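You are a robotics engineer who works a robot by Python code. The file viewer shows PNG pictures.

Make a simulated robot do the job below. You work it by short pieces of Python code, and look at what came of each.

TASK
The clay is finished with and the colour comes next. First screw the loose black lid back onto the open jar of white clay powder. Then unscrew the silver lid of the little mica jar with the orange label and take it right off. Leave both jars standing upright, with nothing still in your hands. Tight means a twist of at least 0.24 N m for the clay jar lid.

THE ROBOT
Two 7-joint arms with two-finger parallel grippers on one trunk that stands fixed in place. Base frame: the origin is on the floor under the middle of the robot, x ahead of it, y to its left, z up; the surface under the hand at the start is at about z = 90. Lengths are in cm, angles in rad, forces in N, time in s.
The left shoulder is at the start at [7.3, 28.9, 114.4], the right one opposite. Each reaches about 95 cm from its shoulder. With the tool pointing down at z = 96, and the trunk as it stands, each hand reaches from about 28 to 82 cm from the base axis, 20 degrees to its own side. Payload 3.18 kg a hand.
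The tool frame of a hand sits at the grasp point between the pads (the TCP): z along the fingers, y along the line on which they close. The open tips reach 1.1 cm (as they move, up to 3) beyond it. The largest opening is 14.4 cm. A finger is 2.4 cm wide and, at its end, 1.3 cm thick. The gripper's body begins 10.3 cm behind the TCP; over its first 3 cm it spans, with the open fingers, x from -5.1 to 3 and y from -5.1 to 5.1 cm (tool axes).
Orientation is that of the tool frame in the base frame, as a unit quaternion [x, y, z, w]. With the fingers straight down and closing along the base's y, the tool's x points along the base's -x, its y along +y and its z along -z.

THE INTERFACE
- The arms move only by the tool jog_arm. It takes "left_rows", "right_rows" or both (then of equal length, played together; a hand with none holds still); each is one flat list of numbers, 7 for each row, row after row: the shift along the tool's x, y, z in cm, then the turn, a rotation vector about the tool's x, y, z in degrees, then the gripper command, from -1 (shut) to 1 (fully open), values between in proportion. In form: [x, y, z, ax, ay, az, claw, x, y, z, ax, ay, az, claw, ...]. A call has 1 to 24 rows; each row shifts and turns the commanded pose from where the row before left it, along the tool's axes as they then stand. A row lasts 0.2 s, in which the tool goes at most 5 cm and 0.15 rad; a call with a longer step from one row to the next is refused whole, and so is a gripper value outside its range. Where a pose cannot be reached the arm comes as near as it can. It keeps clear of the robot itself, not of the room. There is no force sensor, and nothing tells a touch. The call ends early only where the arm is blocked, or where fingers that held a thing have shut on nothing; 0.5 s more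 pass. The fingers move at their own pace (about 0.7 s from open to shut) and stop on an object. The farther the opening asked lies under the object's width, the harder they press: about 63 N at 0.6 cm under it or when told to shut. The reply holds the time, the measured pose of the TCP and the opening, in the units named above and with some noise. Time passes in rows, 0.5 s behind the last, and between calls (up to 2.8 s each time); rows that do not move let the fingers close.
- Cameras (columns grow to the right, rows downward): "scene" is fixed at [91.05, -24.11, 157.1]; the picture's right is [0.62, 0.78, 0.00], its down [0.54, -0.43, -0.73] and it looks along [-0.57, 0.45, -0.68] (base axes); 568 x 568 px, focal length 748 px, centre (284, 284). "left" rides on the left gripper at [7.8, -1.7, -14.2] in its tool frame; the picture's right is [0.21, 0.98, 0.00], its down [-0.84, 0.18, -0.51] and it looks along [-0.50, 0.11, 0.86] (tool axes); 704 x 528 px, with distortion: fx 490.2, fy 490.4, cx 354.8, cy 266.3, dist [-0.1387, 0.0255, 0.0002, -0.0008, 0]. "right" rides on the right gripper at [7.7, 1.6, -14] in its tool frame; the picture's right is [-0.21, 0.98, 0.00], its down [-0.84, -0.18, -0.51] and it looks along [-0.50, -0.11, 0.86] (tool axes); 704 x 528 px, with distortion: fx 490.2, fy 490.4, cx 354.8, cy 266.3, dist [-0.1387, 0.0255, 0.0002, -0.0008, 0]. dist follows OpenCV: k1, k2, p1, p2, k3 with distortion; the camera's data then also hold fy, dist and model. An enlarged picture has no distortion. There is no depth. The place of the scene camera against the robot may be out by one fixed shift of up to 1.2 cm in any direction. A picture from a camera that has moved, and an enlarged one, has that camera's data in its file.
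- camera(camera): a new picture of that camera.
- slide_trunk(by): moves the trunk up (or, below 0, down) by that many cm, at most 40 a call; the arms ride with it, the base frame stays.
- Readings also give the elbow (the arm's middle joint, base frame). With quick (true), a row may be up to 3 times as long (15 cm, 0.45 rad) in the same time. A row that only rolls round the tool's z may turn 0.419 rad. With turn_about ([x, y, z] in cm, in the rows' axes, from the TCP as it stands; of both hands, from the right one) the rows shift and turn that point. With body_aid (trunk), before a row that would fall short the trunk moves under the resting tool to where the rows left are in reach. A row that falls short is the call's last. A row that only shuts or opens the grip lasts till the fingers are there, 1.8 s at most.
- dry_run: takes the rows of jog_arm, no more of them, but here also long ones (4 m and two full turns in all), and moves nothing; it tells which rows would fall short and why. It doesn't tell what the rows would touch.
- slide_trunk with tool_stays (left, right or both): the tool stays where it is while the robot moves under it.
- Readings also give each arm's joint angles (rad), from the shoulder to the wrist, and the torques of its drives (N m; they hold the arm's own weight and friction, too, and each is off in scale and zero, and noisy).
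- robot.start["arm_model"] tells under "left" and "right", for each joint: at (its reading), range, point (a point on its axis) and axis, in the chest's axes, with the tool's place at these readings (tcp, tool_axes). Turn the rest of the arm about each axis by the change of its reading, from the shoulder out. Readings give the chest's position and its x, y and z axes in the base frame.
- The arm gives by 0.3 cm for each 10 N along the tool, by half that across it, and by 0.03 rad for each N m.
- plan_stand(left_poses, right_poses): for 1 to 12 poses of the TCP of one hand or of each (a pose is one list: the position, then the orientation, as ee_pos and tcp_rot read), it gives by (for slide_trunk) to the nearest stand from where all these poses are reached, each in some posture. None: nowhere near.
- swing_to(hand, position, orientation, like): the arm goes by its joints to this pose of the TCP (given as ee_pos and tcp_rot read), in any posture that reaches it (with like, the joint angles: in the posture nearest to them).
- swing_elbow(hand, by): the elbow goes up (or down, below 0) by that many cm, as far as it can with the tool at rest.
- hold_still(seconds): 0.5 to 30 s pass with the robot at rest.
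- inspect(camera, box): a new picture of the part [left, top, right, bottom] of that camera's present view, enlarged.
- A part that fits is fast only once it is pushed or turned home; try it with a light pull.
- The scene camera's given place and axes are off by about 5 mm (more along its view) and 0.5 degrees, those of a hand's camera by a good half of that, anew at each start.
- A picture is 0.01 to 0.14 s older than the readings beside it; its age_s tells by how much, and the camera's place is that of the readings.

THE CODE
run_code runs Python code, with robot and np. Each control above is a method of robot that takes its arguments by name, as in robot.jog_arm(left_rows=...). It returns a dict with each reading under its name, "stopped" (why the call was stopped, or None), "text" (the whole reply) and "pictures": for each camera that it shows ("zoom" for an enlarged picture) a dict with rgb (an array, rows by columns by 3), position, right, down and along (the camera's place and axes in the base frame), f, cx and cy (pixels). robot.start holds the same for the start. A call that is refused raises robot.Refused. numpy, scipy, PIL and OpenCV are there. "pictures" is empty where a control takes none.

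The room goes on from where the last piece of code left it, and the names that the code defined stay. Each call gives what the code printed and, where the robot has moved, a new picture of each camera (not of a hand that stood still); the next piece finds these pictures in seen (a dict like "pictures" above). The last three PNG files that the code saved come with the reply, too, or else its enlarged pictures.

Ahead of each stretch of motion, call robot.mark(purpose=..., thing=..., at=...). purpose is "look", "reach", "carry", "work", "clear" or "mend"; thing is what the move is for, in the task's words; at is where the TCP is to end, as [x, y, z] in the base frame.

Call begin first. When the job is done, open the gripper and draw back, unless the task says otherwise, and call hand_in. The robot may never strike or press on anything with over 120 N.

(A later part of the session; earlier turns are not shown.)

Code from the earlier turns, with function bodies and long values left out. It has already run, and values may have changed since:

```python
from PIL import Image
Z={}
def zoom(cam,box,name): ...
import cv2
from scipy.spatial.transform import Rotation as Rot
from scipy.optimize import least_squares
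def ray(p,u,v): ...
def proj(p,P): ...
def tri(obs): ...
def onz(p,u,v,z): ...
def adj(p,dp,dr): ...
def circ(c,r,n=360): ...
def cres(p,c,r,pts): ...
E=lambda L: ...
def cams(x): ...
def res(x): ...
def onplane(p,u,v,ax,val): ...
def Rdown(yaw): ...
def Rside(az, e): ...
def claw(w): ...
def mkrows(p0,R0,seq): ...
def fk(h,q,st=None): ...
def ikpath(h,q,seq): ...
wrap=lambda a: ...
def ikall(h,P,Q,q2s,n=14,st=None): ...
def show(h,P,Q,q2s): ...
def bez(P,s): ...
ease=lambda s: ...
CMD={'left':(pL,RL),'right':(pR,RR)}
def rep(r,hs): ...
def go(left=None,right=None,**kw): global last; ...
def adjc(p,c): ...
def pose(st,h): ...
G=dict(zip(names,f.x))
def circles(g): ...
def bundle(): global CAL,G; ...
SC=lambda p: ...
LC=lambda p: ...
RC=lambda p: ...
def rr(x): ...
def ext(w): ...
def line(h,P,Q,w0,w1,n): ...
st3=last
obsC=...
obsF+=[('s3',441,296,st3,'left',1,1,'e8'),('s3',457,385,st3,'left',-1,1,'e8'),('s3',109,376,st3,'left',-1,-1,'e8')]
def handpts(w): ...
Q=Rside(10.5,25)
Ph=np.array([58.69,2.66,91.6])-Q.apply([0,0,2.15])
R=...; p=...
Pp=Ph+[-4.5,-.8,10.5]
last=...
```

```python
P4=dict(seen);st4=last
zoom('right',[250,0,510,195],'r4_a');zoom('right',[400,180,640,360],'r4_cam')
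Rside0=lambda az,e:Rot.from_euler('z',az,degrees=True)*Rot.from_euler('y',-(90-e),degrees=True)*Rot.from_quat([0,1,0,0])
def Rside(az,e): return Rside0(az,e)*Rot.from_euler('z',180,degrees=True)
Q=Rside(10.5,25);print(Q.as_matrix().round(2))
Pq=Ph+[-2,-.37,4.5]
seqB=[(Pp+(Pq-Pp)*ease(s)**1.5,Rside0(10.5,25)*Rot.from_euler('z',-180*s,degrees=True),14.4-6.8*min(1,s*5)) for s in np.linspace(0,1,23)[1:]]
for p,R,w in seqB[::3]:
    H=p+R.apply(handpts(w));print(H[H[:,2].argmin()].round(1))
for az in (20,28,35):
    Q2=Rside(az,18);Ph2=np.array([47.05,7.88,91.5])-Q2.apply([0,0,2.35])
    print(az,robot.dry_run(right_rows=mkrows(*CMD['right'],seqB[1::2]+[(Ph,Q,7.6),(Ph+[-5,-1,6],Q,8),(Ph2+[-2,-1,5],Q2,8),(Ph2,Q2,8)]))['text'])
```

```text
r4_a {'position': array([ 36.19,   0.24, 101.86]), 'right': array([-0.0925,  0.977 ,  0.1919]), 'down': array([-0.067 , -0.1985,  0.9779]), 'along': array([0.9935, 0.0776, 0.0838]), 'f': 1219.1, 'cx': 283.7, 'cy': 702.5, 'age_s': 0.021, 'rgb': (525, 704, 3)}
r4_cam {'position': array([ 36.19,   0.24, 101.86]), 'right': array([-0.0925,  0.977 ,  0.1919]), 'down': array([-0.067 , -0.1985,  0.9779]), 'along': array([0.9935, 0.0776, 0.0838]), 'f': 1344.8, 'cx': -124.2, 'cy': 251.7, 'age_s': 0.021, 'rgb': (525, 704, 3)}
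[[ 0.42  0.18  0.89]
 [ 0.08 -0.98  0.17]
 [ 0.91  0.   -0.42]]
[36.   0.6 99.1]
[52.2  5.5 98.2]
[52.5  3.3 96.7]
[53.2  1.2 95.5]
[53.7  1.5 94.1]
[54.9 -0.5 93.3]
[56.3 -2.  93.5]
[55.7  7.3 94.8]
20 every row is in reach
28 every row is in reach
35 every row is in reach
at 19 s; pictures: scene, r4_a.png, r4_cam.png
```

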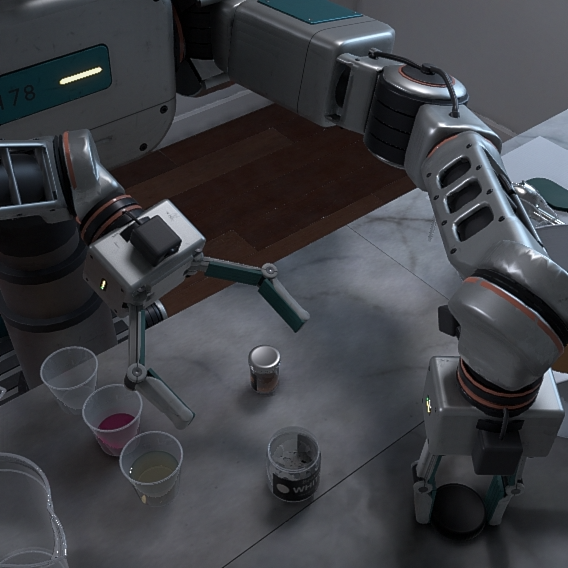

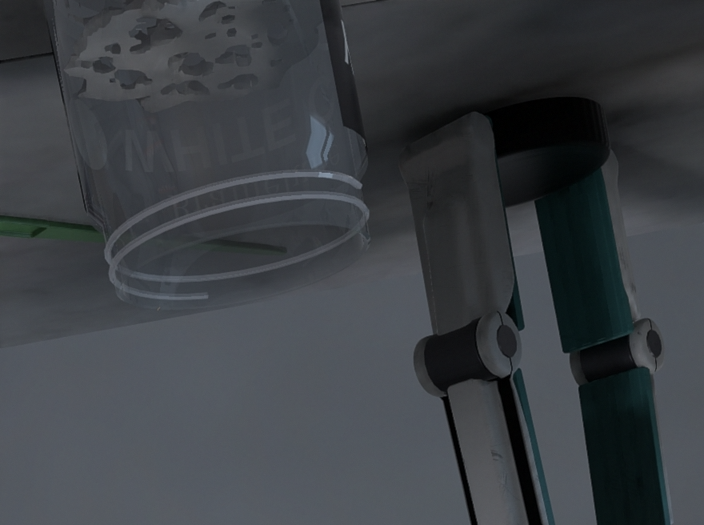

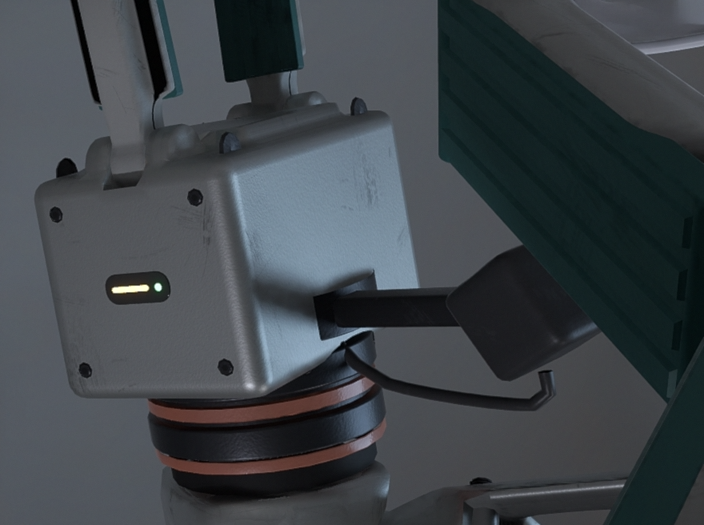

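```python
def box(x0,x1,y0,y1,z0,z1,s=.4):
    g=[np.linspace(a,b,max(2,int(abs(b-a)/s)+1)) for a,b in((x0,x1),(y0,y1),(z0,z1))]
    return np.stack(np.meshgrid(*g),-1).reshape(-1,3)
def cloud(w,h='right'):
    e=ext(w);L=[box(-3,3,-5.1,5.1,-16.5,-10.3,.8),box(-5.1,-3,-1.6,1.6,-14.5,-10.6),box(6.2,10.2,0,3.2,-17.2,-13.4,.8)*[1,1 if h=='right' else -1,1],box(-3.3,3.3,-3.3,3.3,-28,-16.5,1)]
    for sy in(-1,1):
        F=[box(-1.2,1.2,w/2,w/2+1.3,e-5.4,e,.25),box(-1.5,1.5,w/2+.5,w/2+2.1,e-6.6,e-5,.3)]
        k=np.array([0,w/2+1.3,e-5.8]);b=np.array([0,2.6,-13]);
        for s in np.linspace(0,.8,16):F.append(box(-1.2,1.2,-1.3,.8,0,0.01)+k+(b-k)*s)
        L.append(np.vstack(F)*[1,sy,1])
    return np.vstack(L)
OBS={'clay':(58.69,2.66,2.68,95.8),'mica':(47.05,7.88,1.76,94.85),'cupY':(51.0,-8.45,2.95,95.5),'cupP':(43.5,-8.5,2.95,95.5),'cupE':(36.1,-9.5,2.95,95.5)}
def clear(seq,h='right'):
    o={k:9 for k in list(OBS)+['table']}
    for p,R,w in seq:
        H=p+R.apply(cloud(w,h));o['table']=min(o['table'],H[:,2].min()-90)
        for k,(x,y,r,z) in OBS.items():
            a=np.hypot(H[:,0]-x,H[:,1]-y)-r;b=H[:,2]-z
            d=np.where((a<0)&(b<0),np.maximum(a,b),np.hypot(np.maximum(a,0),np.maximum(b,0)));o[k]=min(o[k],d.min())
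    return {k:round(float(v),2) for k,v in o.items()}
Pq=Ph+[-2.2,-.4,5]
seqB=[(Pp+(Pq-Pp)*s**2.2,Rside0(10.5,25)*Rot.from_euler('z',-180*s,degrees=True),14.4-6.8*min(1,s*5)) for s in np.linspace(0,1,23)[1:]]
print(clear(seqB))
print(clear([(Pq+(Ph-Pq)*s,Q,7.6) for s in np.linspace(0,1,8)]))
def overlay(p,cs,name):
    im=np.ascontiguousarray(np.clip((p['rgb'].astype(float)-15)*2,0,255).astype(np.uint8))
    for c,r in cs:
        for u,v in proj(p,circ(c,r,90)): cv2.circle(im,(int(round(u)),int(round(v))),1,(255,0,0),-1)
    Image.fromarray(im).save(name)
cc=circles(G);overlay(RC(Z['r4_a']),[cc['ctop'],([G['cx'],G['cy'],94.4],2.63),cc['ltop'],cc['lbot']],'o.png')
```

```text
{'clay': 1.63, 'mica': 2.97, 'cupY': 2.03, 'cupP': 3.69, 'cupE': 4.21, 'table': 4.94}
{'clay': 1.12, 'mica': 0.94, 'cupY': 1.25, 'cupP': 0.41, 'cupE': 3.5, 'table': 0.32}
at 19 s; pictures: o.png
```

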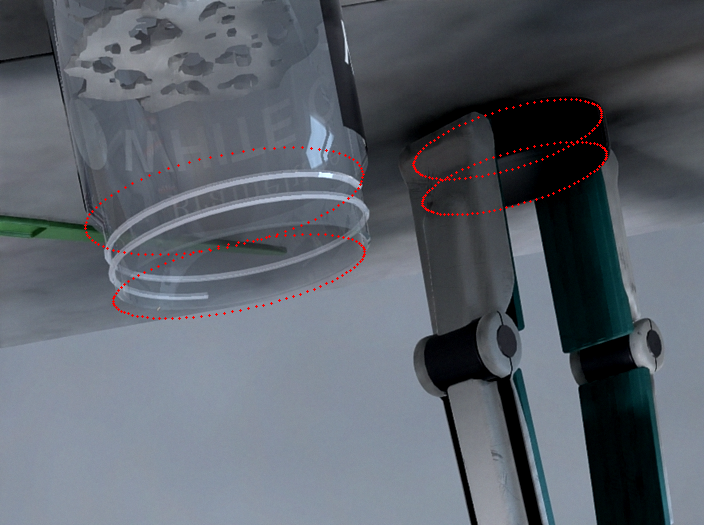

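```python
OBS['clay']=(58.69,2.68,2.68,95.7)
Q=Rside(9.3,26);Ph=np.array([58.69,2.68,91.6])-Q.apply([0,0,2.1]);Pq=Ph+[-2.2,-.36,5]
seqB=[(Pp+(Pq-Pp)*s**2.2,Rside0(10.5-1.2*s,25+s)*Rot.from_euler('z',-180*s,degrees=True),14.4-6.8*min(1,s*5)) for s in np.linspace(0,1,23)[1:]]
print(clear(seqB));print(clear([(Pq+(Ph-Pq)*s,Q,7.6) for s in np.linspace(0,1,8)]))
robot.mark(purpose="reach",thing="open jar of white clay powder",at=Ph.round(1).tolist())
r=go(right=seqB)
zoom('right',[230,60,470,240],'r5')
```

```text
{'clay': 1.63, 'mica': 3.08, 'cupY': 2.16, 'cupP': 3.96, 'cupE': 4.29, 'table': 4.94}
{'clay': 1.12, 'mica': 0.68, 'cupY': 1.4, 'cupP': 0.82, 'cupE': 4.08, 'table': 0.3}
t 23.6 stopped None
right [54.5, 2.06, 97.62] err [-0.13  0.05  0.1 ] [0.01 0.16 0.18] w 7.61 
  q [2.211, -0.019, -2.159, 2.199, 1.192, -1.712, -0.264] 
  tau [17.37, 4.66, 7.55, -1.16, -0.89, -0.95, -0.07] elbow [39.45, -25.72, 131.31]
r5 {'position': array([ 45.69,  -1.17, 110.44]), 'right': array([ 0.07  , -0.9798, -0.1874]), 'down': array([-0.8439,  0.042 , -0.5349]), 'along': array([ 0.5319,  0.1956, -0.8239]), 'f': 1374.5, 'cx': 365.6, 'cy': 598.5, 'age_s': 0.033, 'rgb': (525, 704, 3)}
at 24 s; pictures: scene, right, r5.png
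```

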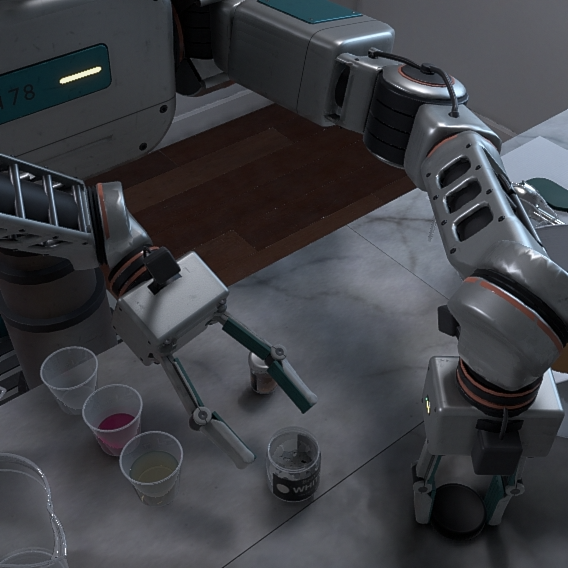

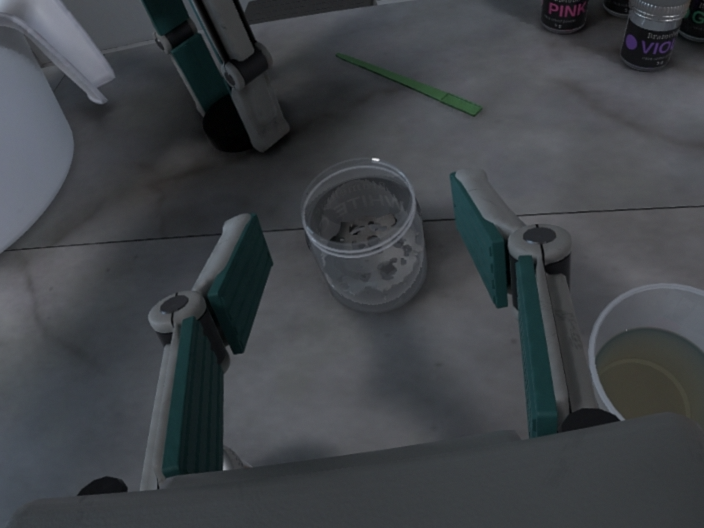

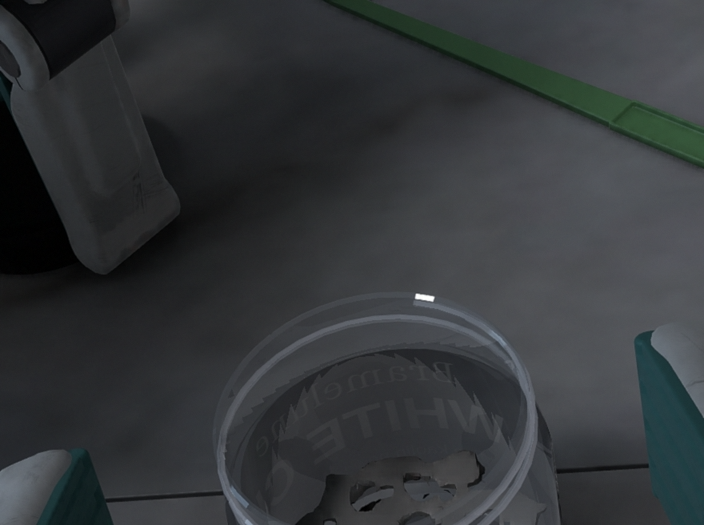

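```python
st5=last;P5=dict(seen)
zoom('right',[230,140,490,335],'r5b')
overlay(RC(Z['r5b']),[cc['ctop'],cc['cbot']],'o.png')
overlay(RC(P5['right']),[cc['mtop'],([51,-8.45,95.3],2.9)],'o2.png')
```

```text
r5b {'position': array([ 45.69,  -1.17, 110.44]), 'right': array([ 0.07  , -0.9798, -0.1874]), 'down': array([-0.8439,  0.042 , -0.5349]), 'along': array([ 0.5319,  0.1956, -0.8239]), 'f': 1295.4, 'cx': 337.3, 'cy': 340.7, 'age_s': 0.033, 'rgb': (525, 704, 3)}
at 24 s; pictures: r5b.png, o.png, o2.png
```

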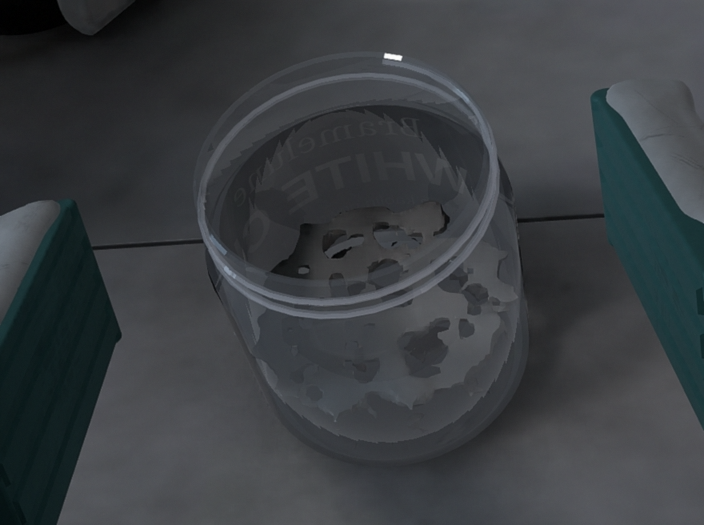

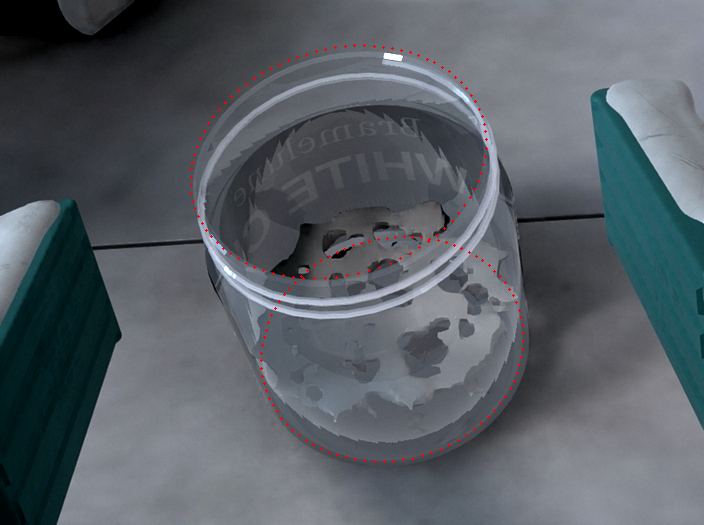

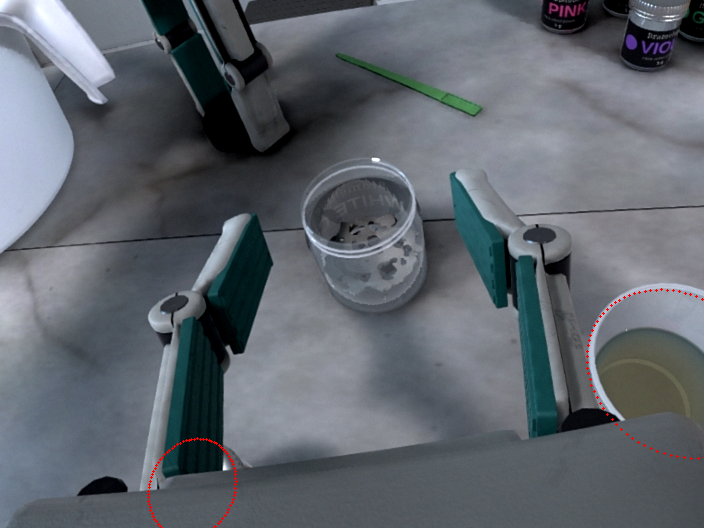

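```python
obsC+=[('r5b','ctop',[(360,52),(300,62),(240,97),(205,143),(420,61),(465,91)]),('r5b','cbot',[(385,465),(330,455),(450,451),(500,412),(525,365),(285,422)]),
('r4_a','ctop',[(180,312),(250,306),(320,285),(130,302)]),('r4_a','lbot',[(560,97),(520,101),(595,102)])]
bundle();cc=circles(G)
Ph=np.array([G['cx'],G['cy'],91.62])-Q.apply([0,0,2.1])
r=go(right=line('right',Ph+[.1,-.05,-.08],Q,7.6,7.2,6))
st6=last;zoom('right',[230,100,490,295],'r6');zoom('scene',[90,310,350,530],'s6')
```

```text
79.52031571222786 220 3.8172099874342496
zt 89.84(0.03), cx 58.67(0.02), cy 2.68(0.02), cz 95.70(0.02), cr 2.36(0.02), crb 2.58(0.02), mx 47.02(0.03), my 7.89(0.03), mz 94.64(0.04), mr 1.68(0.01), mzl 93.68(0.11), mrl 1.75(0.06), mrb 1.52(0.02), lx 71.43(0.02), ly 12.65(0.02), lz 90.99(0.04), lr 2.71(0.01), lrb 2.75(0.02), e8 2.59(0.05), e14 1.12(0.03), hw 1.19(0.01), ax 60.38(0.04), ay 5.98(0.04)
[[ 9.2800e-02  2.2290e-01  1.1681e+00 -3.0000e-03 -4.6000e-03 -7.0000e-04]
 [ 6.5100e-02  1.4200e-01  4.8900e-02  2.3000e-03  1.5000e-03 -4.7000e-03]
 [-2.0730e-01 -1.7600e-02 -8.8980e-01 -6.0000e-04  4.4000e-03  2.0000e-03]]
t 25.4 stopped None
right [57.03, 2.31, 92.49] err [ 0.12 -0.02  0.03] [0.18 0.08 0.14] w 7.29 
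  q [2.091, -0.051, -2.244, 2.1, 1.068, -1.689, -0.251] 
  tau [18.32, 3.22, 7.43, -1.21, -0.95, -0.9, -0.05] elbow [41.28, -24.6, 126.96]
r6 {'position': array([ 48.2 ,  -0.91, 105.41]), 'right': array([ 0.069 , -0.9796, -0.1888]), 'down': array([-0.8445,  0.0433, -0.5338]), 'along': array([ 0.5311,  0.1962, -0.8243]), 'f': 1286.5, 'cx': 337.3, 'cy': 448.5, 'age_s': 0.034, 'rgb': (525, 704, 3)}
s6 {'position': array([ 91.05, -24.11, 157.1 ]), 'right': array([0.6234, 0.7819, 0.    ]), 'down': array([ 0.5353, -0.4268, -0.7289]), 'along': array([-0.5699,  0.4544, -0.6847]), 'f': 1635.3, 'cx': 423.8, 'cy': -13.1, 'age_s': 0.087, 'rgb': (568, 568, 3)}
at 25 s; pictures: scene, right, r6.png, s6.png
```

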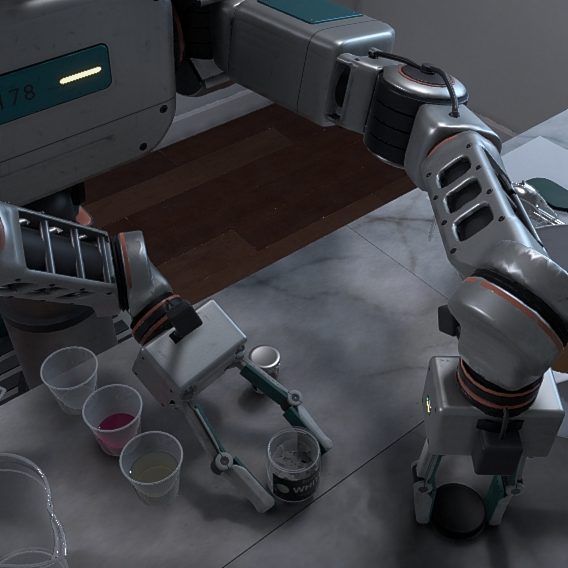

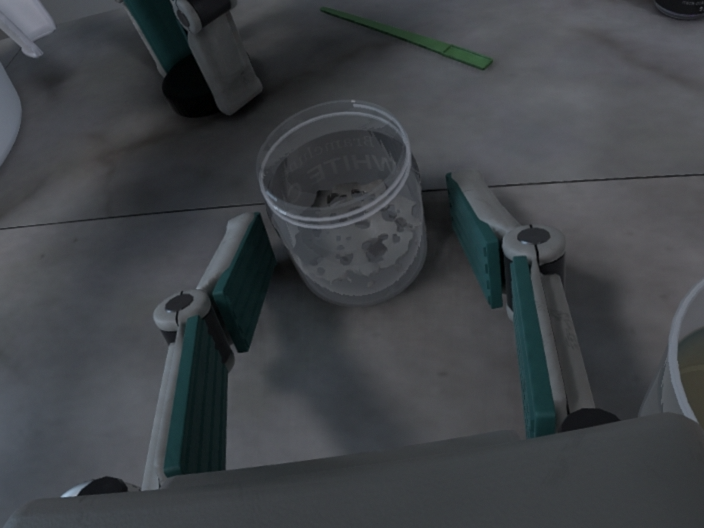

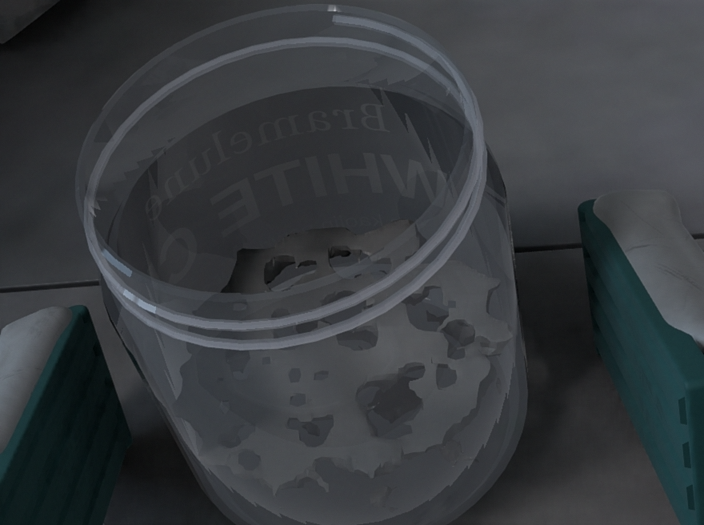

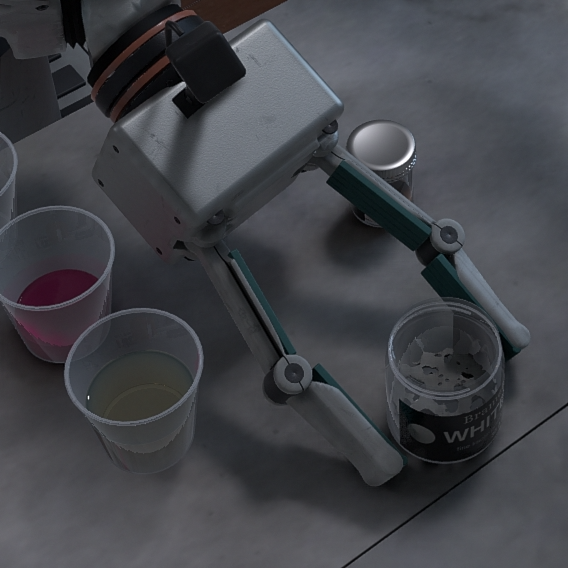

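```python
p,R=CMD['right'];p=p+[-.02,.08,0]
r=go(right=[(p,R,6.2),(p,R,5.4),(p,R,4.7)])
p,R=CMD['left'];Ht=np.array([58.72,2.66,99.9])
seqC=[(bez([p,p+[0,0,8],Ht+[3,2.3,1.8],Ht],ease(s)),Rdown(320-8*ease(s)),5.2) for s in np.linspace(0,1,13)[1:]]
print(robot.dry_run(left_rows=mkrows(*CMD['left'],seqC+[(Ht-[0,0,2],Rdown(312-a),5.2) for a in (0,60,120,180,240,280,300,320,330)]))['text'])
robot.mark(purpose="carry",thing="black lid onto the clay jar",at=[58.7,2.7,98.2])
r=go(left=seqC);rep(r,['right']);st7=last
zoom('right',[200,0,480,210],'r7');zoom('scene',[230,370,370,510],'s7');zoom('left',[190,110,510,350],'l7')
```

```text
t 26.9 stopped None
right [56.8, 2.42, 92.59] err [-0.09  0.01  0.13] [0.07 0.17 0.09] w 5.19 
  q [2.091, -0.052, -2.243, 2.101, 1.07, -1.693, -0.25] 
  tau [18.64, 4.46, 8.0, -1.37, -0.75, -0.85, -0.06] elbow [41.03, -24.27, 127.08]
every row is in reach
t 29.7 stopped None
left [58.55, 2.62, 99.83] err [-0.17 -0.04 -0.07] [-0.  -0.   0.2] w 5.46 
  q [1.71, 0.157, -1.307, 1.351, -2.466, 2.332, 2.637] 
  tau [24.35, 1.04, 11.01, 0.71, 0.12, 0.04, 0.02] elbow [43.89, 31.45, 116.14]
t 29.7 stopped None
right [56.81, 2.42, 92.59] err [-0.08  0.01  0.13] [0.07 0.17 0.09] w 5.19 
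  q [2.094, -0.052, -2.241, 2.103, 1.073, -1.693, -0.25] 
  tau [19.07, 2.31, 7.66, -1.39, -0.89, -0.89, -0.03] elbow [41.07, -24.64, 127.11]
r7 {'position': array([ 47.92,  -0.82, 105.32]), 'right': array([ 0.0698, -0.9792, -0.1905]), 'down': array([-0.8453,  0.0433, -0.5326]), 'along': array([ 0.5298,  0.1982, -0.8247]), 'f': 1140.0, 'cx': 388.6, 'cy': 655.8, 'age_s': 0.019, 'rgb': (525, 704, 3)}
s7 {'position': array([ 91.05, -24.11, 157.1 ]), 'right': array([0.6234, 0.7819, 0.    ]), 'down': array([ 0.5353, -0.4268, -0.7289]), 'along': array([-0.5699,  0.4544, -0.6847]), 'f': 3037.0, 'cx': 219.1, 'cy': -348.9, 'age_s': 0.072, 'rgb': (568, 568, 3)}
l7 {'position': array([ 52.09,   7.13, 113.99]), 'right': array([0.5851, 0.811 , 0.0022]), 'down': array([ 0.699 , -0.5056,  0.5057]), 'along': array([ 0.4113, -0.2944, -0.8627]), 'f': 1044.1, 'cx': 362.3, 'cy': 343.0, 'age_s': 0.031, 'rgb': (525, 704, 3)}
at 30 s; pictures: scene, right, left, r7.png, s7.png, l7.png
```

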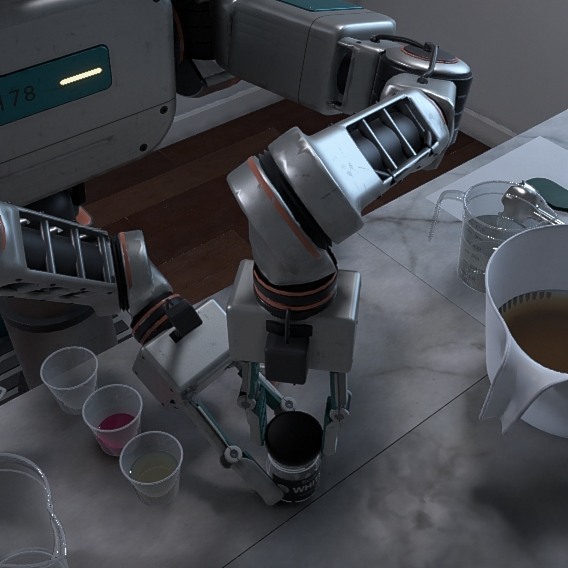

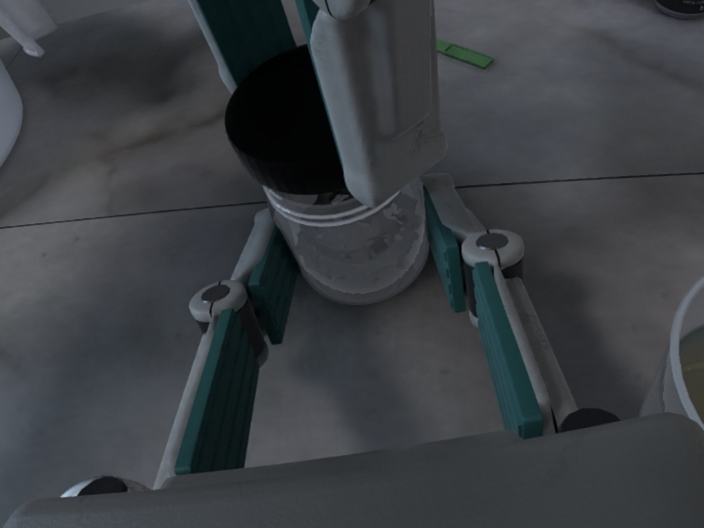

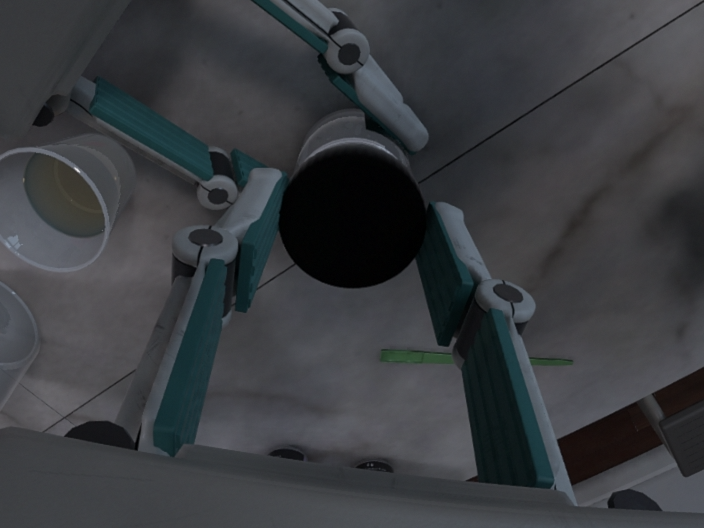

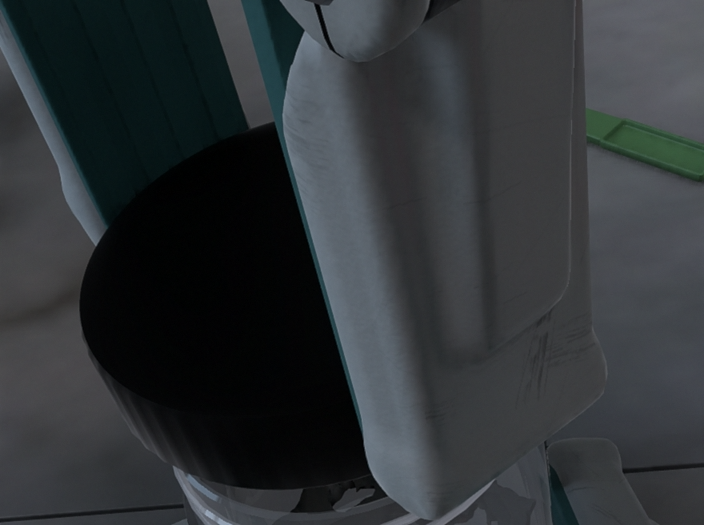

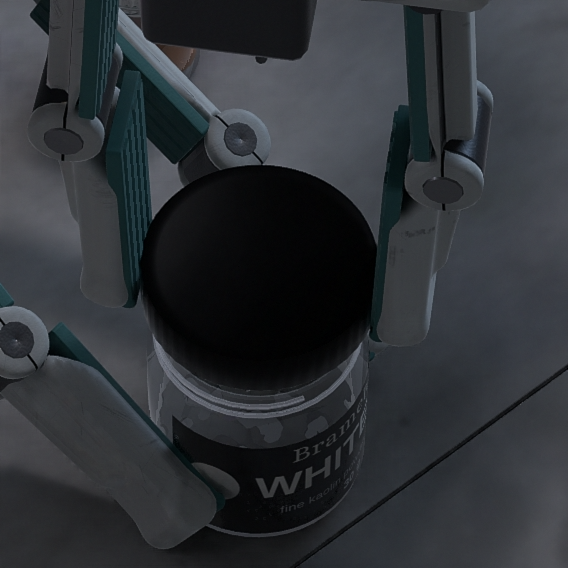

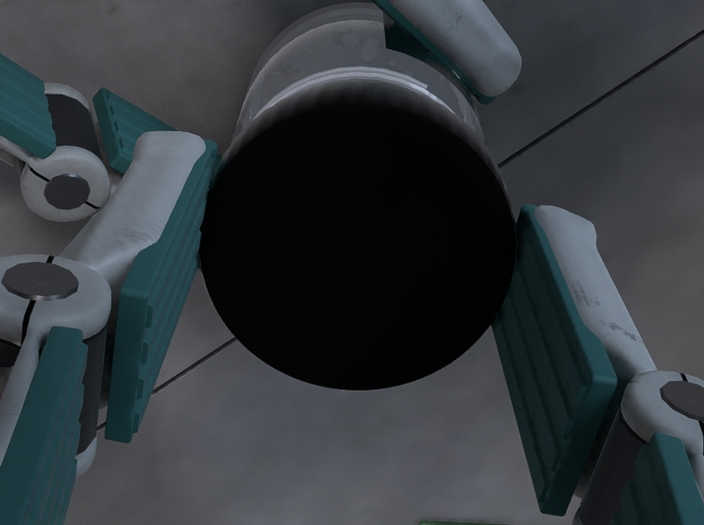

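```python
p,R=pose(st7,'left');print(p)
def fitc(items,x0):
    def rr(x):
        o=[]
        for pic,dz,r,pts in items:o+=cres(pic,np.array([x[0],x[1],x[2]+dz]),r,pts)
        return o+[(x[2]-x0[2])*.5]
    f=least_squares(rr,x0);return f.x.round(2),np.abs(f.fun).max().round(2)
print('lid',fitc([(SC(Z['s7']),1.15,2.71,[(265,165),(200,179),(158,215),(330,182),(370,228)]),(SC(Z['s7']),0,2.75,[(255,392),(200,379),(310,381)]),(RC(Z['r7']),1.15,2.71,[(80,305),(105,232),(170,170),(250,128)]),(RC(Z['r7']),0,2.75,[(270,489),(200,478),(340,483),(150,450)])],[58.55,2.62,96.6]))
print('jar',fitc([(SC(Z['s7']),.15,2.58,[(255,536),(300,527),(340,501)]),(LC(Z['l7']),.15,2.58,[(350,2),(300,18),(265,50)]),(RC(seen['right']),.15,2.58,[(360,305),(320,295),(400,293),(425,262)])],[58.67,2.68,89.85]))
print('jar before',fitc([(SC(Z['s_clay']),.15,2.58,obsC[1][2])],[58.67,2.68,89.85]),fitc([(SC(Z['s7']),.15,2.58,[(255,536),(300,527),(340,501)])],[58.67,2.68,89.85]))
for n,C in(('s7',SC),('r7',RC),('l7',LC)):
    overlay(C(Z[n]),[([58.67,2.68,95.05],2.47),cc['cbot'],(p-[0,0,3.25],2.75)],'o'+n+'.png')
```

```text
[58.55  2.62 99.83]
lid (array([58.64,  2.67, 96.56]), np.float64(0.06))
jar (array([58.57,  2.66, 89.83]), np.float64(0.12))
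jar before (array([58.71,  2.67, 89.85]), np.float64(0.04)) (array([58.61,  2.66, 89.85]), np.float64(0.02))
at 30 s; pictures: os7.png, or7.png, ol7.png
```

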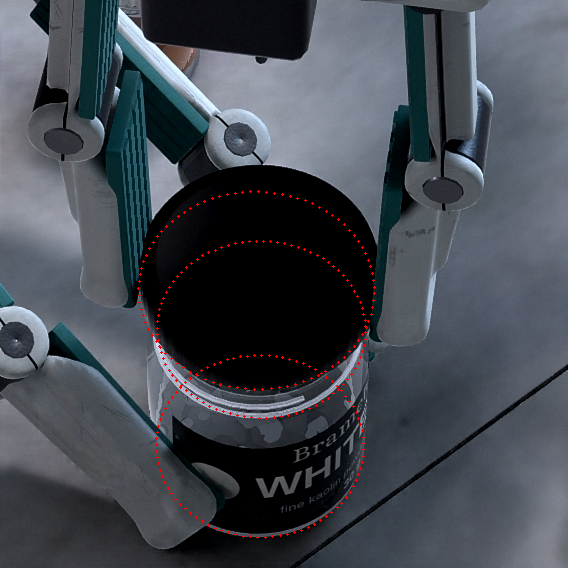

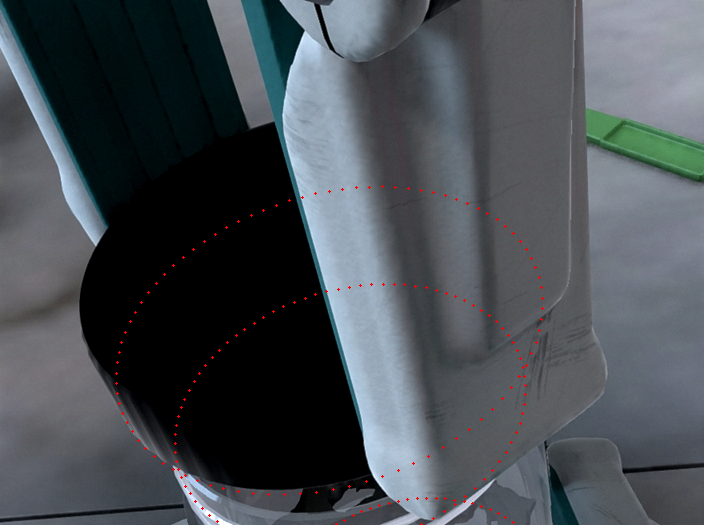

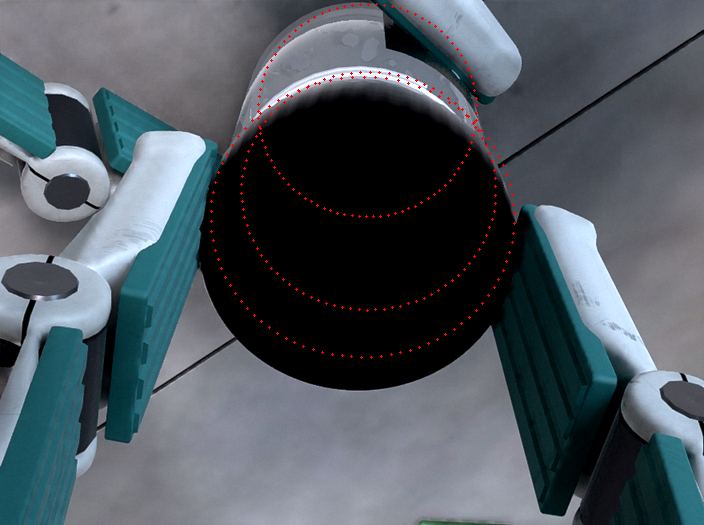

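```python
p,R=CMD['left']
r=go(left=line('left',[58.69,2.67,98.1],R,5.2,5.2,5));rep(r,['right']);print(r['text'].split('\n')[13])
zoom('right',[200,40,480,250],'r8');zoom('scene',[230,380,370,520],'s8')
```

```text
t 30.9 stopped None
left [58.53, 2.68, 98.39] err [-0.16  0.01  0.29] [-0.  -0.   0.2] w 5.46 
  q [1.677, 0.164, -1.307, 1.365, -2.475, 2.309, 2.653] 
  tau [22.61, 1.18, 9.52, 0.94, 0.03, -0.19, -0.01] elbow [43.59, 31.53, 114.85]
t 30.9 stopped None
right [56.8, 2.45, 92.59] err [-0.09  0.04  0.13] [0.17 0.17 0.15] w 5.19 
  q [2.093, -0.052, -2.241, 2.101, 1.072, -1.693, -0.25] 
  tau [19.25, 3.37, 7.92, -0.52, -0.62, -0.77, -0.15] elbow [41.07, -24.64, 127.11]
left joints allow a turn about the tool's z of: [5.76, -0.524]
r8 {'position': array([ 47.91,  -0.8 , 105.31]), 'right': array([ 0.0702, -0.979 , -0.1917]), 'down': array([-0.8452,  0.0436, -0.5326]), 'along': array([ 0.5298,  0.1994, -0.8244]), 'f': 1167.1, 'cx': 389.1, 'cy': 563.5, 'age_s': 0.036, 'rgb': (525, 704, 3)}
s8 {'position': array([ 91.05, -24.11, 157.1 ]), 'right': array([0.6234, 0.7819, 0.    ]), 'down': array([ 0.5353, -0.4268, -0.7289]), 'along': array([-0.5699,  0.4544, -0.6847]), 'f': 3037.0, 'cx': 219.1, 'cy': -389.5, 'age_s': 0.123, 'rgb': (568, 568, 3)}
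at 31 s; pictures: scene, left, r8.png, s8.png
```

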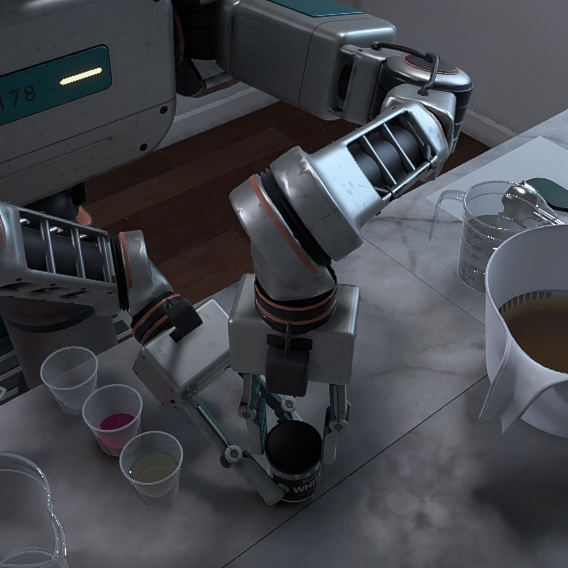

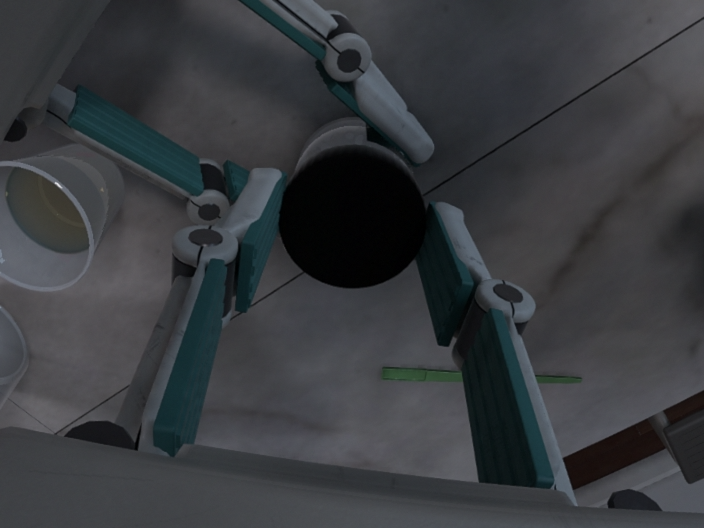

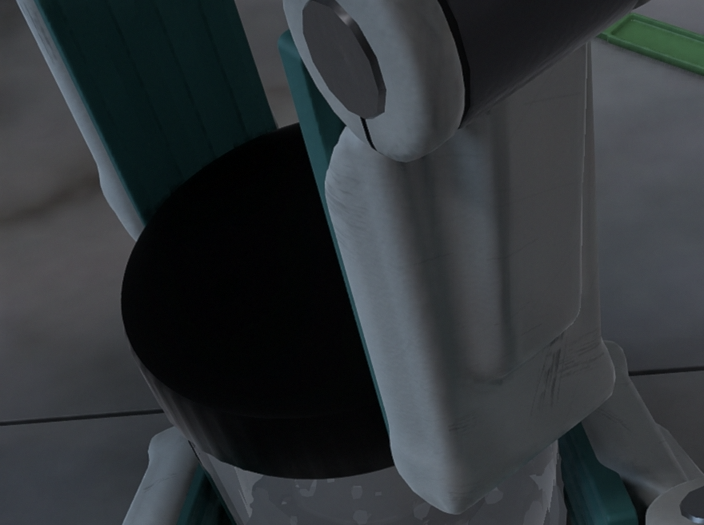

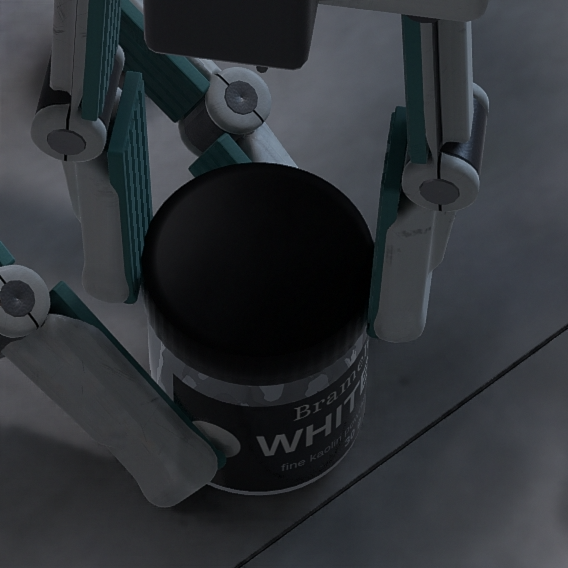

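```python
yaw=312.
def turn(d,n,w,dz=0):
    global yaw
    p,R=CMD['left'];seq=[(p+[0,0,dz*s],Rdown(yaw+d*s),w) for s in np.linspace(0,1,n+1)[1:]]
    rows=np.round(np.array(mkrows(p,R,seq)),6)+0.0
    global last
    r=robot.jog_arm(left_rows=rows.tolist());last=r;CMD['left']=seq[-1][:2];yaw+=d
    print('yaw',yaw);rep(r,['left','right']);print(r['text'].split('\n')[13]);return r
robot.mark(purpose="work",thing="screw the black lid onto the clay jar",at=[58.6,2.7,98.0])
r=turn(-240,14,5.2)
zoom('scene',[230,380,370,520],'s9')
```

```text
yaw 72.0
t 34.3 stopped None
left [58.59, 2.63, 98.14] err [-0.1  -0.04  0.04] [0.   0.   0.18] w 5.46 
  q [1.955, 0.178, -1.73, 1.367, -1.868, 1.843, -1.306] 
  tau [23.77, 3.69, 9.21, -2.34, -0.16, 0.14, -0.13] elbow [42.36, 32.44, 124.01]
right [56.79, 2.45, 92.59] err [-0.1   0.04  0.13] [0.22 0.34 0.05] w 5.19 
  q [2.091, -0.052, -2.241, 2.1, 1.073, -1.688, -0.253] 
  tau [19.5, 3.47, 6.84, -1.05, -0.85, -1.27, -0.13] elbow [41.46, -24.34, 127.48]
left joints allow a turn about the tool's z of: [1.745, -4.712]
s9 {'position': array([ 91.05, -24.11, 157.1 ]), 'right': array([0.6234, 0.7819, 0.    ]), 'down': array([ 0.5353, -0.4268, -0.7289]), 'along': array([-0.5699,  0.4544, -0.6847]), 'f': 3037.0, 'cx': 219.1, 'cy': -389.5, 'age_s': 0.074, 'rgb': (568, 568, 3)}
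at 34 s; pictures: scene, left, s9.png
```

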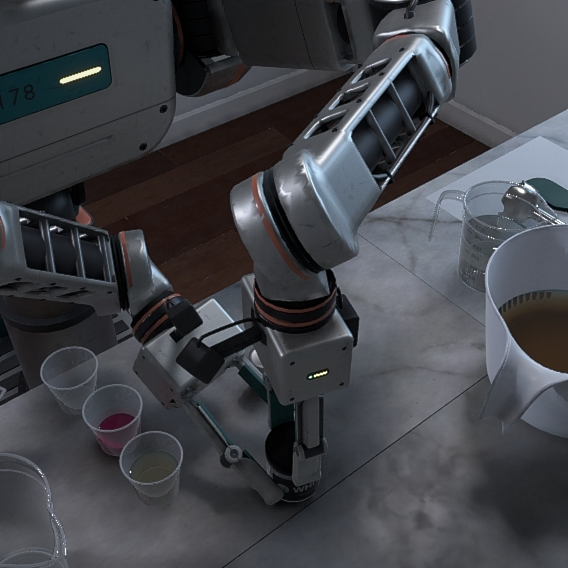

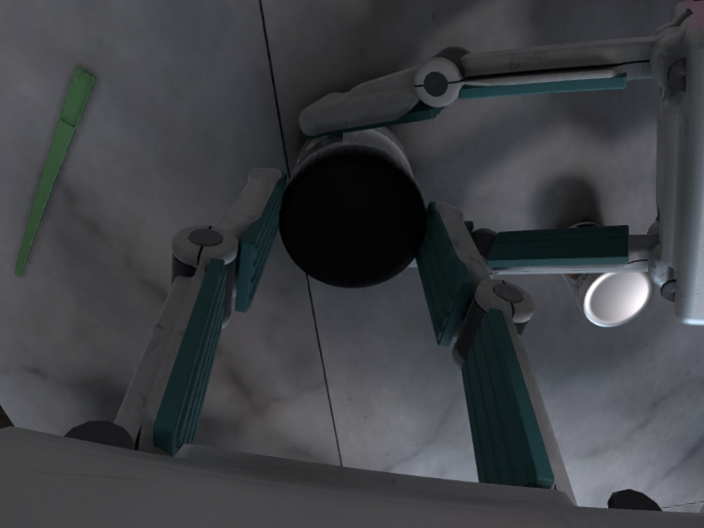

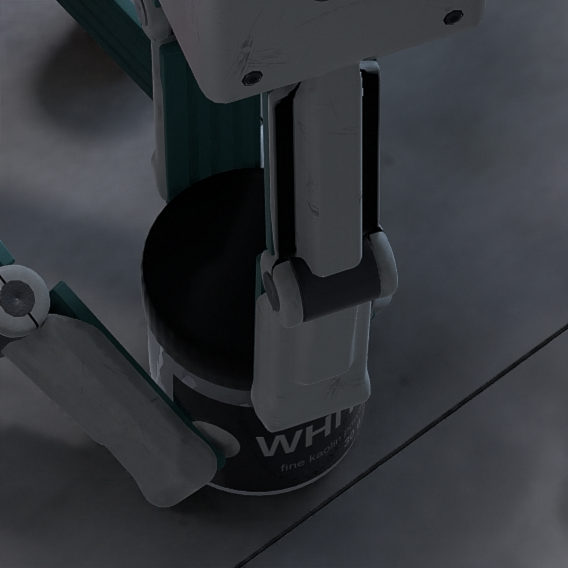

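```python
def tq(n=10):
    T=[];U=[]
    for i in range(n):
        r=robot.camera(camera='scene');T.append(r['left_joint torques']);U.append(r['right_joint torques'])
    print('t',r['time'],'L',np.mean(T,0).round(2),np.std(T,0).round(2)[-1],'R',np.mean(U,0).round(2))
try: tq()
except Exception as e: print(repr(e))
r=turn(-45,6,5.2,dz=-.1)
try: tq()
except Exception as e: print(repr(e))
```

```text
KeyError('left_joint torques')
yaw 27.0
t 35.9 stopped None
left [58.55, 2.67, 98.1] err [-0.14  0.    0.1 ] [-0.22 -0.05  0.18] w 5.46 
  q [1.988, 0.176, -1.778, 1.374, -1.801, 1.791, -2.077] 
  tau [23.21, 2.28, 9.01, -2.92, 0.11, 0.04, -0.11] elbow [42.18, 32.38, 124.87]
right [56.79, 2.45, 92.59] err [-0.1   0.04  0.13] [0.17 0.17 0.15] w 5.19 
  q [2.091, -0.052, -2.241, 2.1, 1.073, -1.689, -0.251] 
  tau [19.41, 4.37, 7.54, -0.65, -0.8, -0.96, -0.07] elbow [41.38, -24.31, 127.01]
left joints allow a turn about the tool's z of: [0.873, -5.411]
KeyError('left_joint torques')
at 36 s; pictures: scene, left
```

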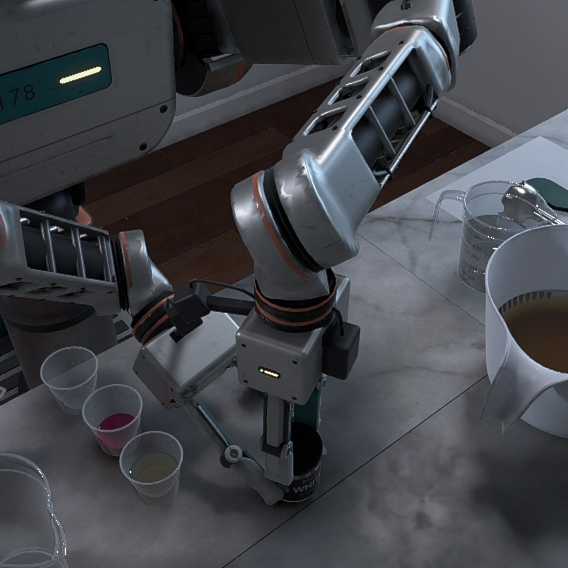

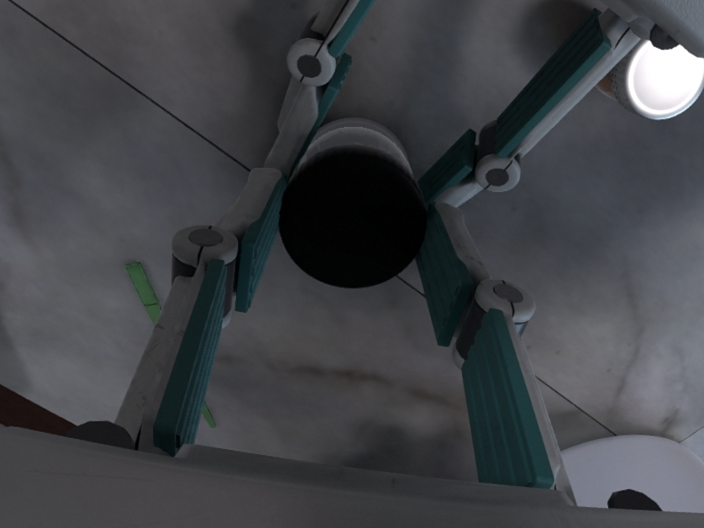

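```python
r=turn(-44,6,5.2,dz=-.04)
zoom('scene',[230,380,370,520],'s10')
```

```text
yaw -17.0
t 37.7 stopped None
left [58.59, 2.75, 97.96] err [-0.1   0.08  0.  ] [-0.36 -0.06 -0.14] w 5.46 
  q [2.012, 0.173, -1.817, 1.374, -1.747, 1.754, -2.843] 
  tau [23.04, 2.41, 9.03, -3.02, 0.12, 0.09, -0.13] elbow [42.05, 32.13, 125.79]
right [56.79, 2.45, 92.59] err [-0.1   0.04  0.13] [-0.02  0.16  0.03] w 5.19 
  q [2.091, -0.056, -2.243, 2.098, 1.077, -1.696, -0.248] 
  tau [18.7, 3.1, 7.95, -0.8, -0.8, -1.01, -0.09] elbow [41.08, -24.77, 127.24]
left joints allow a turn about the tool's z of: [0.175, -6.283]
s10 {'position': array([ 91.05, -24.11, 157.1 ]), 'right': array([0.6234, 0.7819, 0.    ]), 'down': array([ 0.5353, -0.4268, -0.7289]), 'along': array([-0.5699,  0.4544, -0.6847]), 'f': 3037.0, 'cx': 219.1, 'cy': -389.5, 'age_s': 0.076, 'rgb': (568, 568, 3)}
at 38 s; pictures: scene, left, s10.png
```

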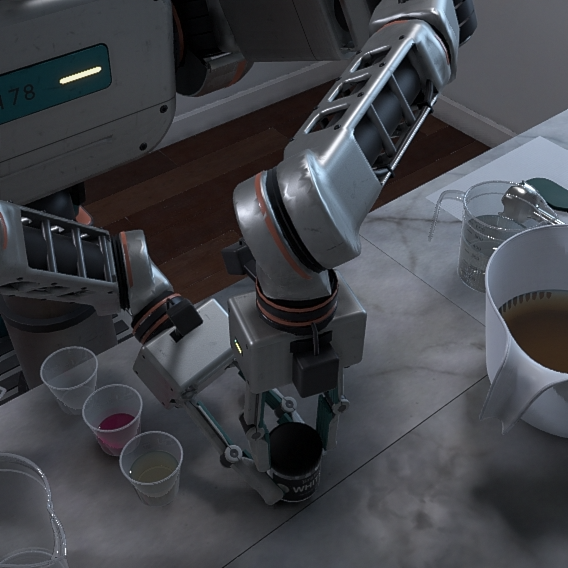

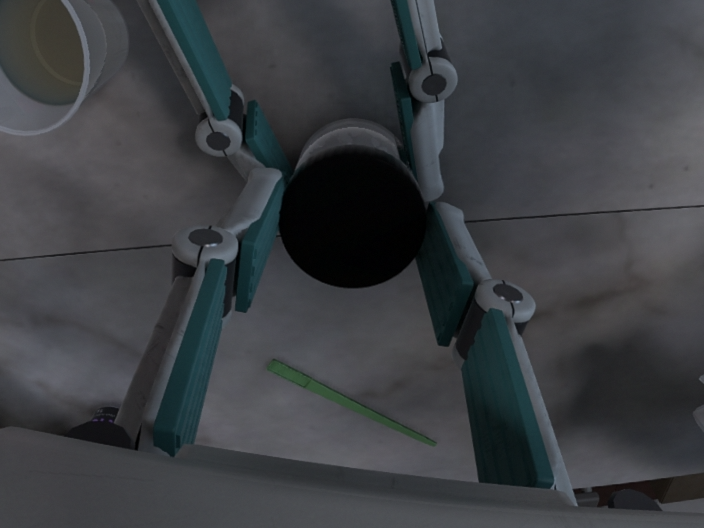

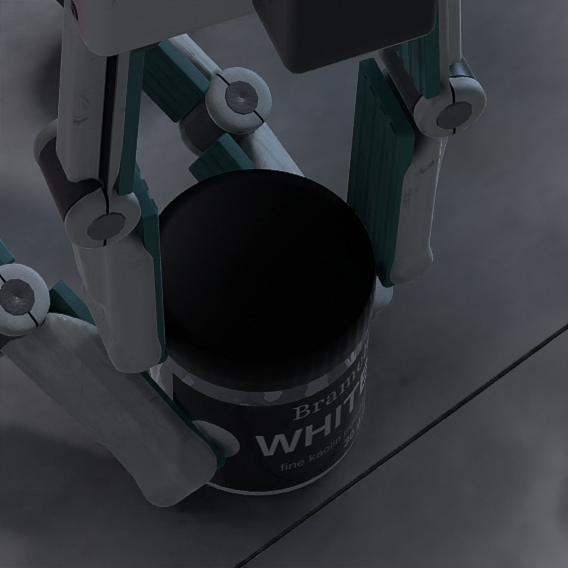

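```python
def stroke(parts):
    # parts: (turn in degrees, rows, opening, dz)
    global yaw,last
    p0,R0=CMD['left'];p=p0.copy();seq=[]
    for d,n,w,dz in parts:
        seq+=[(p+[0,0,dz*s],Rdown(yaw+d*s),w) for s in np.linspace(0,1,n+1)[1:]];p=seq[-1][0];yaw+=d
    rows=np.round(np.array(mkrows(p0,R0,seq)),6)+0.0
    r=robot.jog_arm(left_rows=rows.tolist());last=r;CMD['left']=seq[-1][:2]
    print('yaw',yaw);rep(r,['left','right']);print([l for l in r['text'].split('\n') if 'allow' in l]);return r
r=stroke([(0,1,6.2,0),(230,11,6.2,0),(0,1,6.2,0),(0,2,5.2,0),(-60,5,5.2,0)])
zoom('scene',[230,380,370,520],'s11')
```

```text
yaw 153.0
t 43.4 stopped None
left [58.54, 2.7, 97.89] err [-0.15  0.03 -0.07] [-0.14 -0.08  1.82] w 5.46 
  q [1.883, 0.188, -1.627, 1.372, -2.002, 1.939, 0.108] 
  tau [24.66, 1.98, 10.41, -1.2, -0.04, -0.11, -1.07] elbow [43.03, 32.53, 121.59]
right [56.84, 2.43, 92.6] err [-0.05  0.02  0.14] [-0.13 -0.2  -1.28] w 5.19 
  q [2.091, -0.072, -2.238, 2.086, 1.115, -1.723, -0.23] 
  tau [19.37, 4.82, 7.23, -0.14, -1.0, -0.8, -0.4] elbow [41.28, -23.95, 126.8]
["left joints allow a turn about the tool's z of: [3.142, -3.316]"]
s11 {'position': array([ 91.05, -24.11, 157.1 ]), 'right': array([0.6234, 0.7819, 0.    ]), 'down': array([ 0.5353, -0.4268, -0.7289]), 'along': array([-0.5699,  0.4544, -0.6847]), 'f': 3037.0, 'cx': 219.1, 'cy': -389.5, 'age_s': 0.111, 'rgb': (568, 568, 3)}
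at 43 s; pictures: scene, left, s11.png
```

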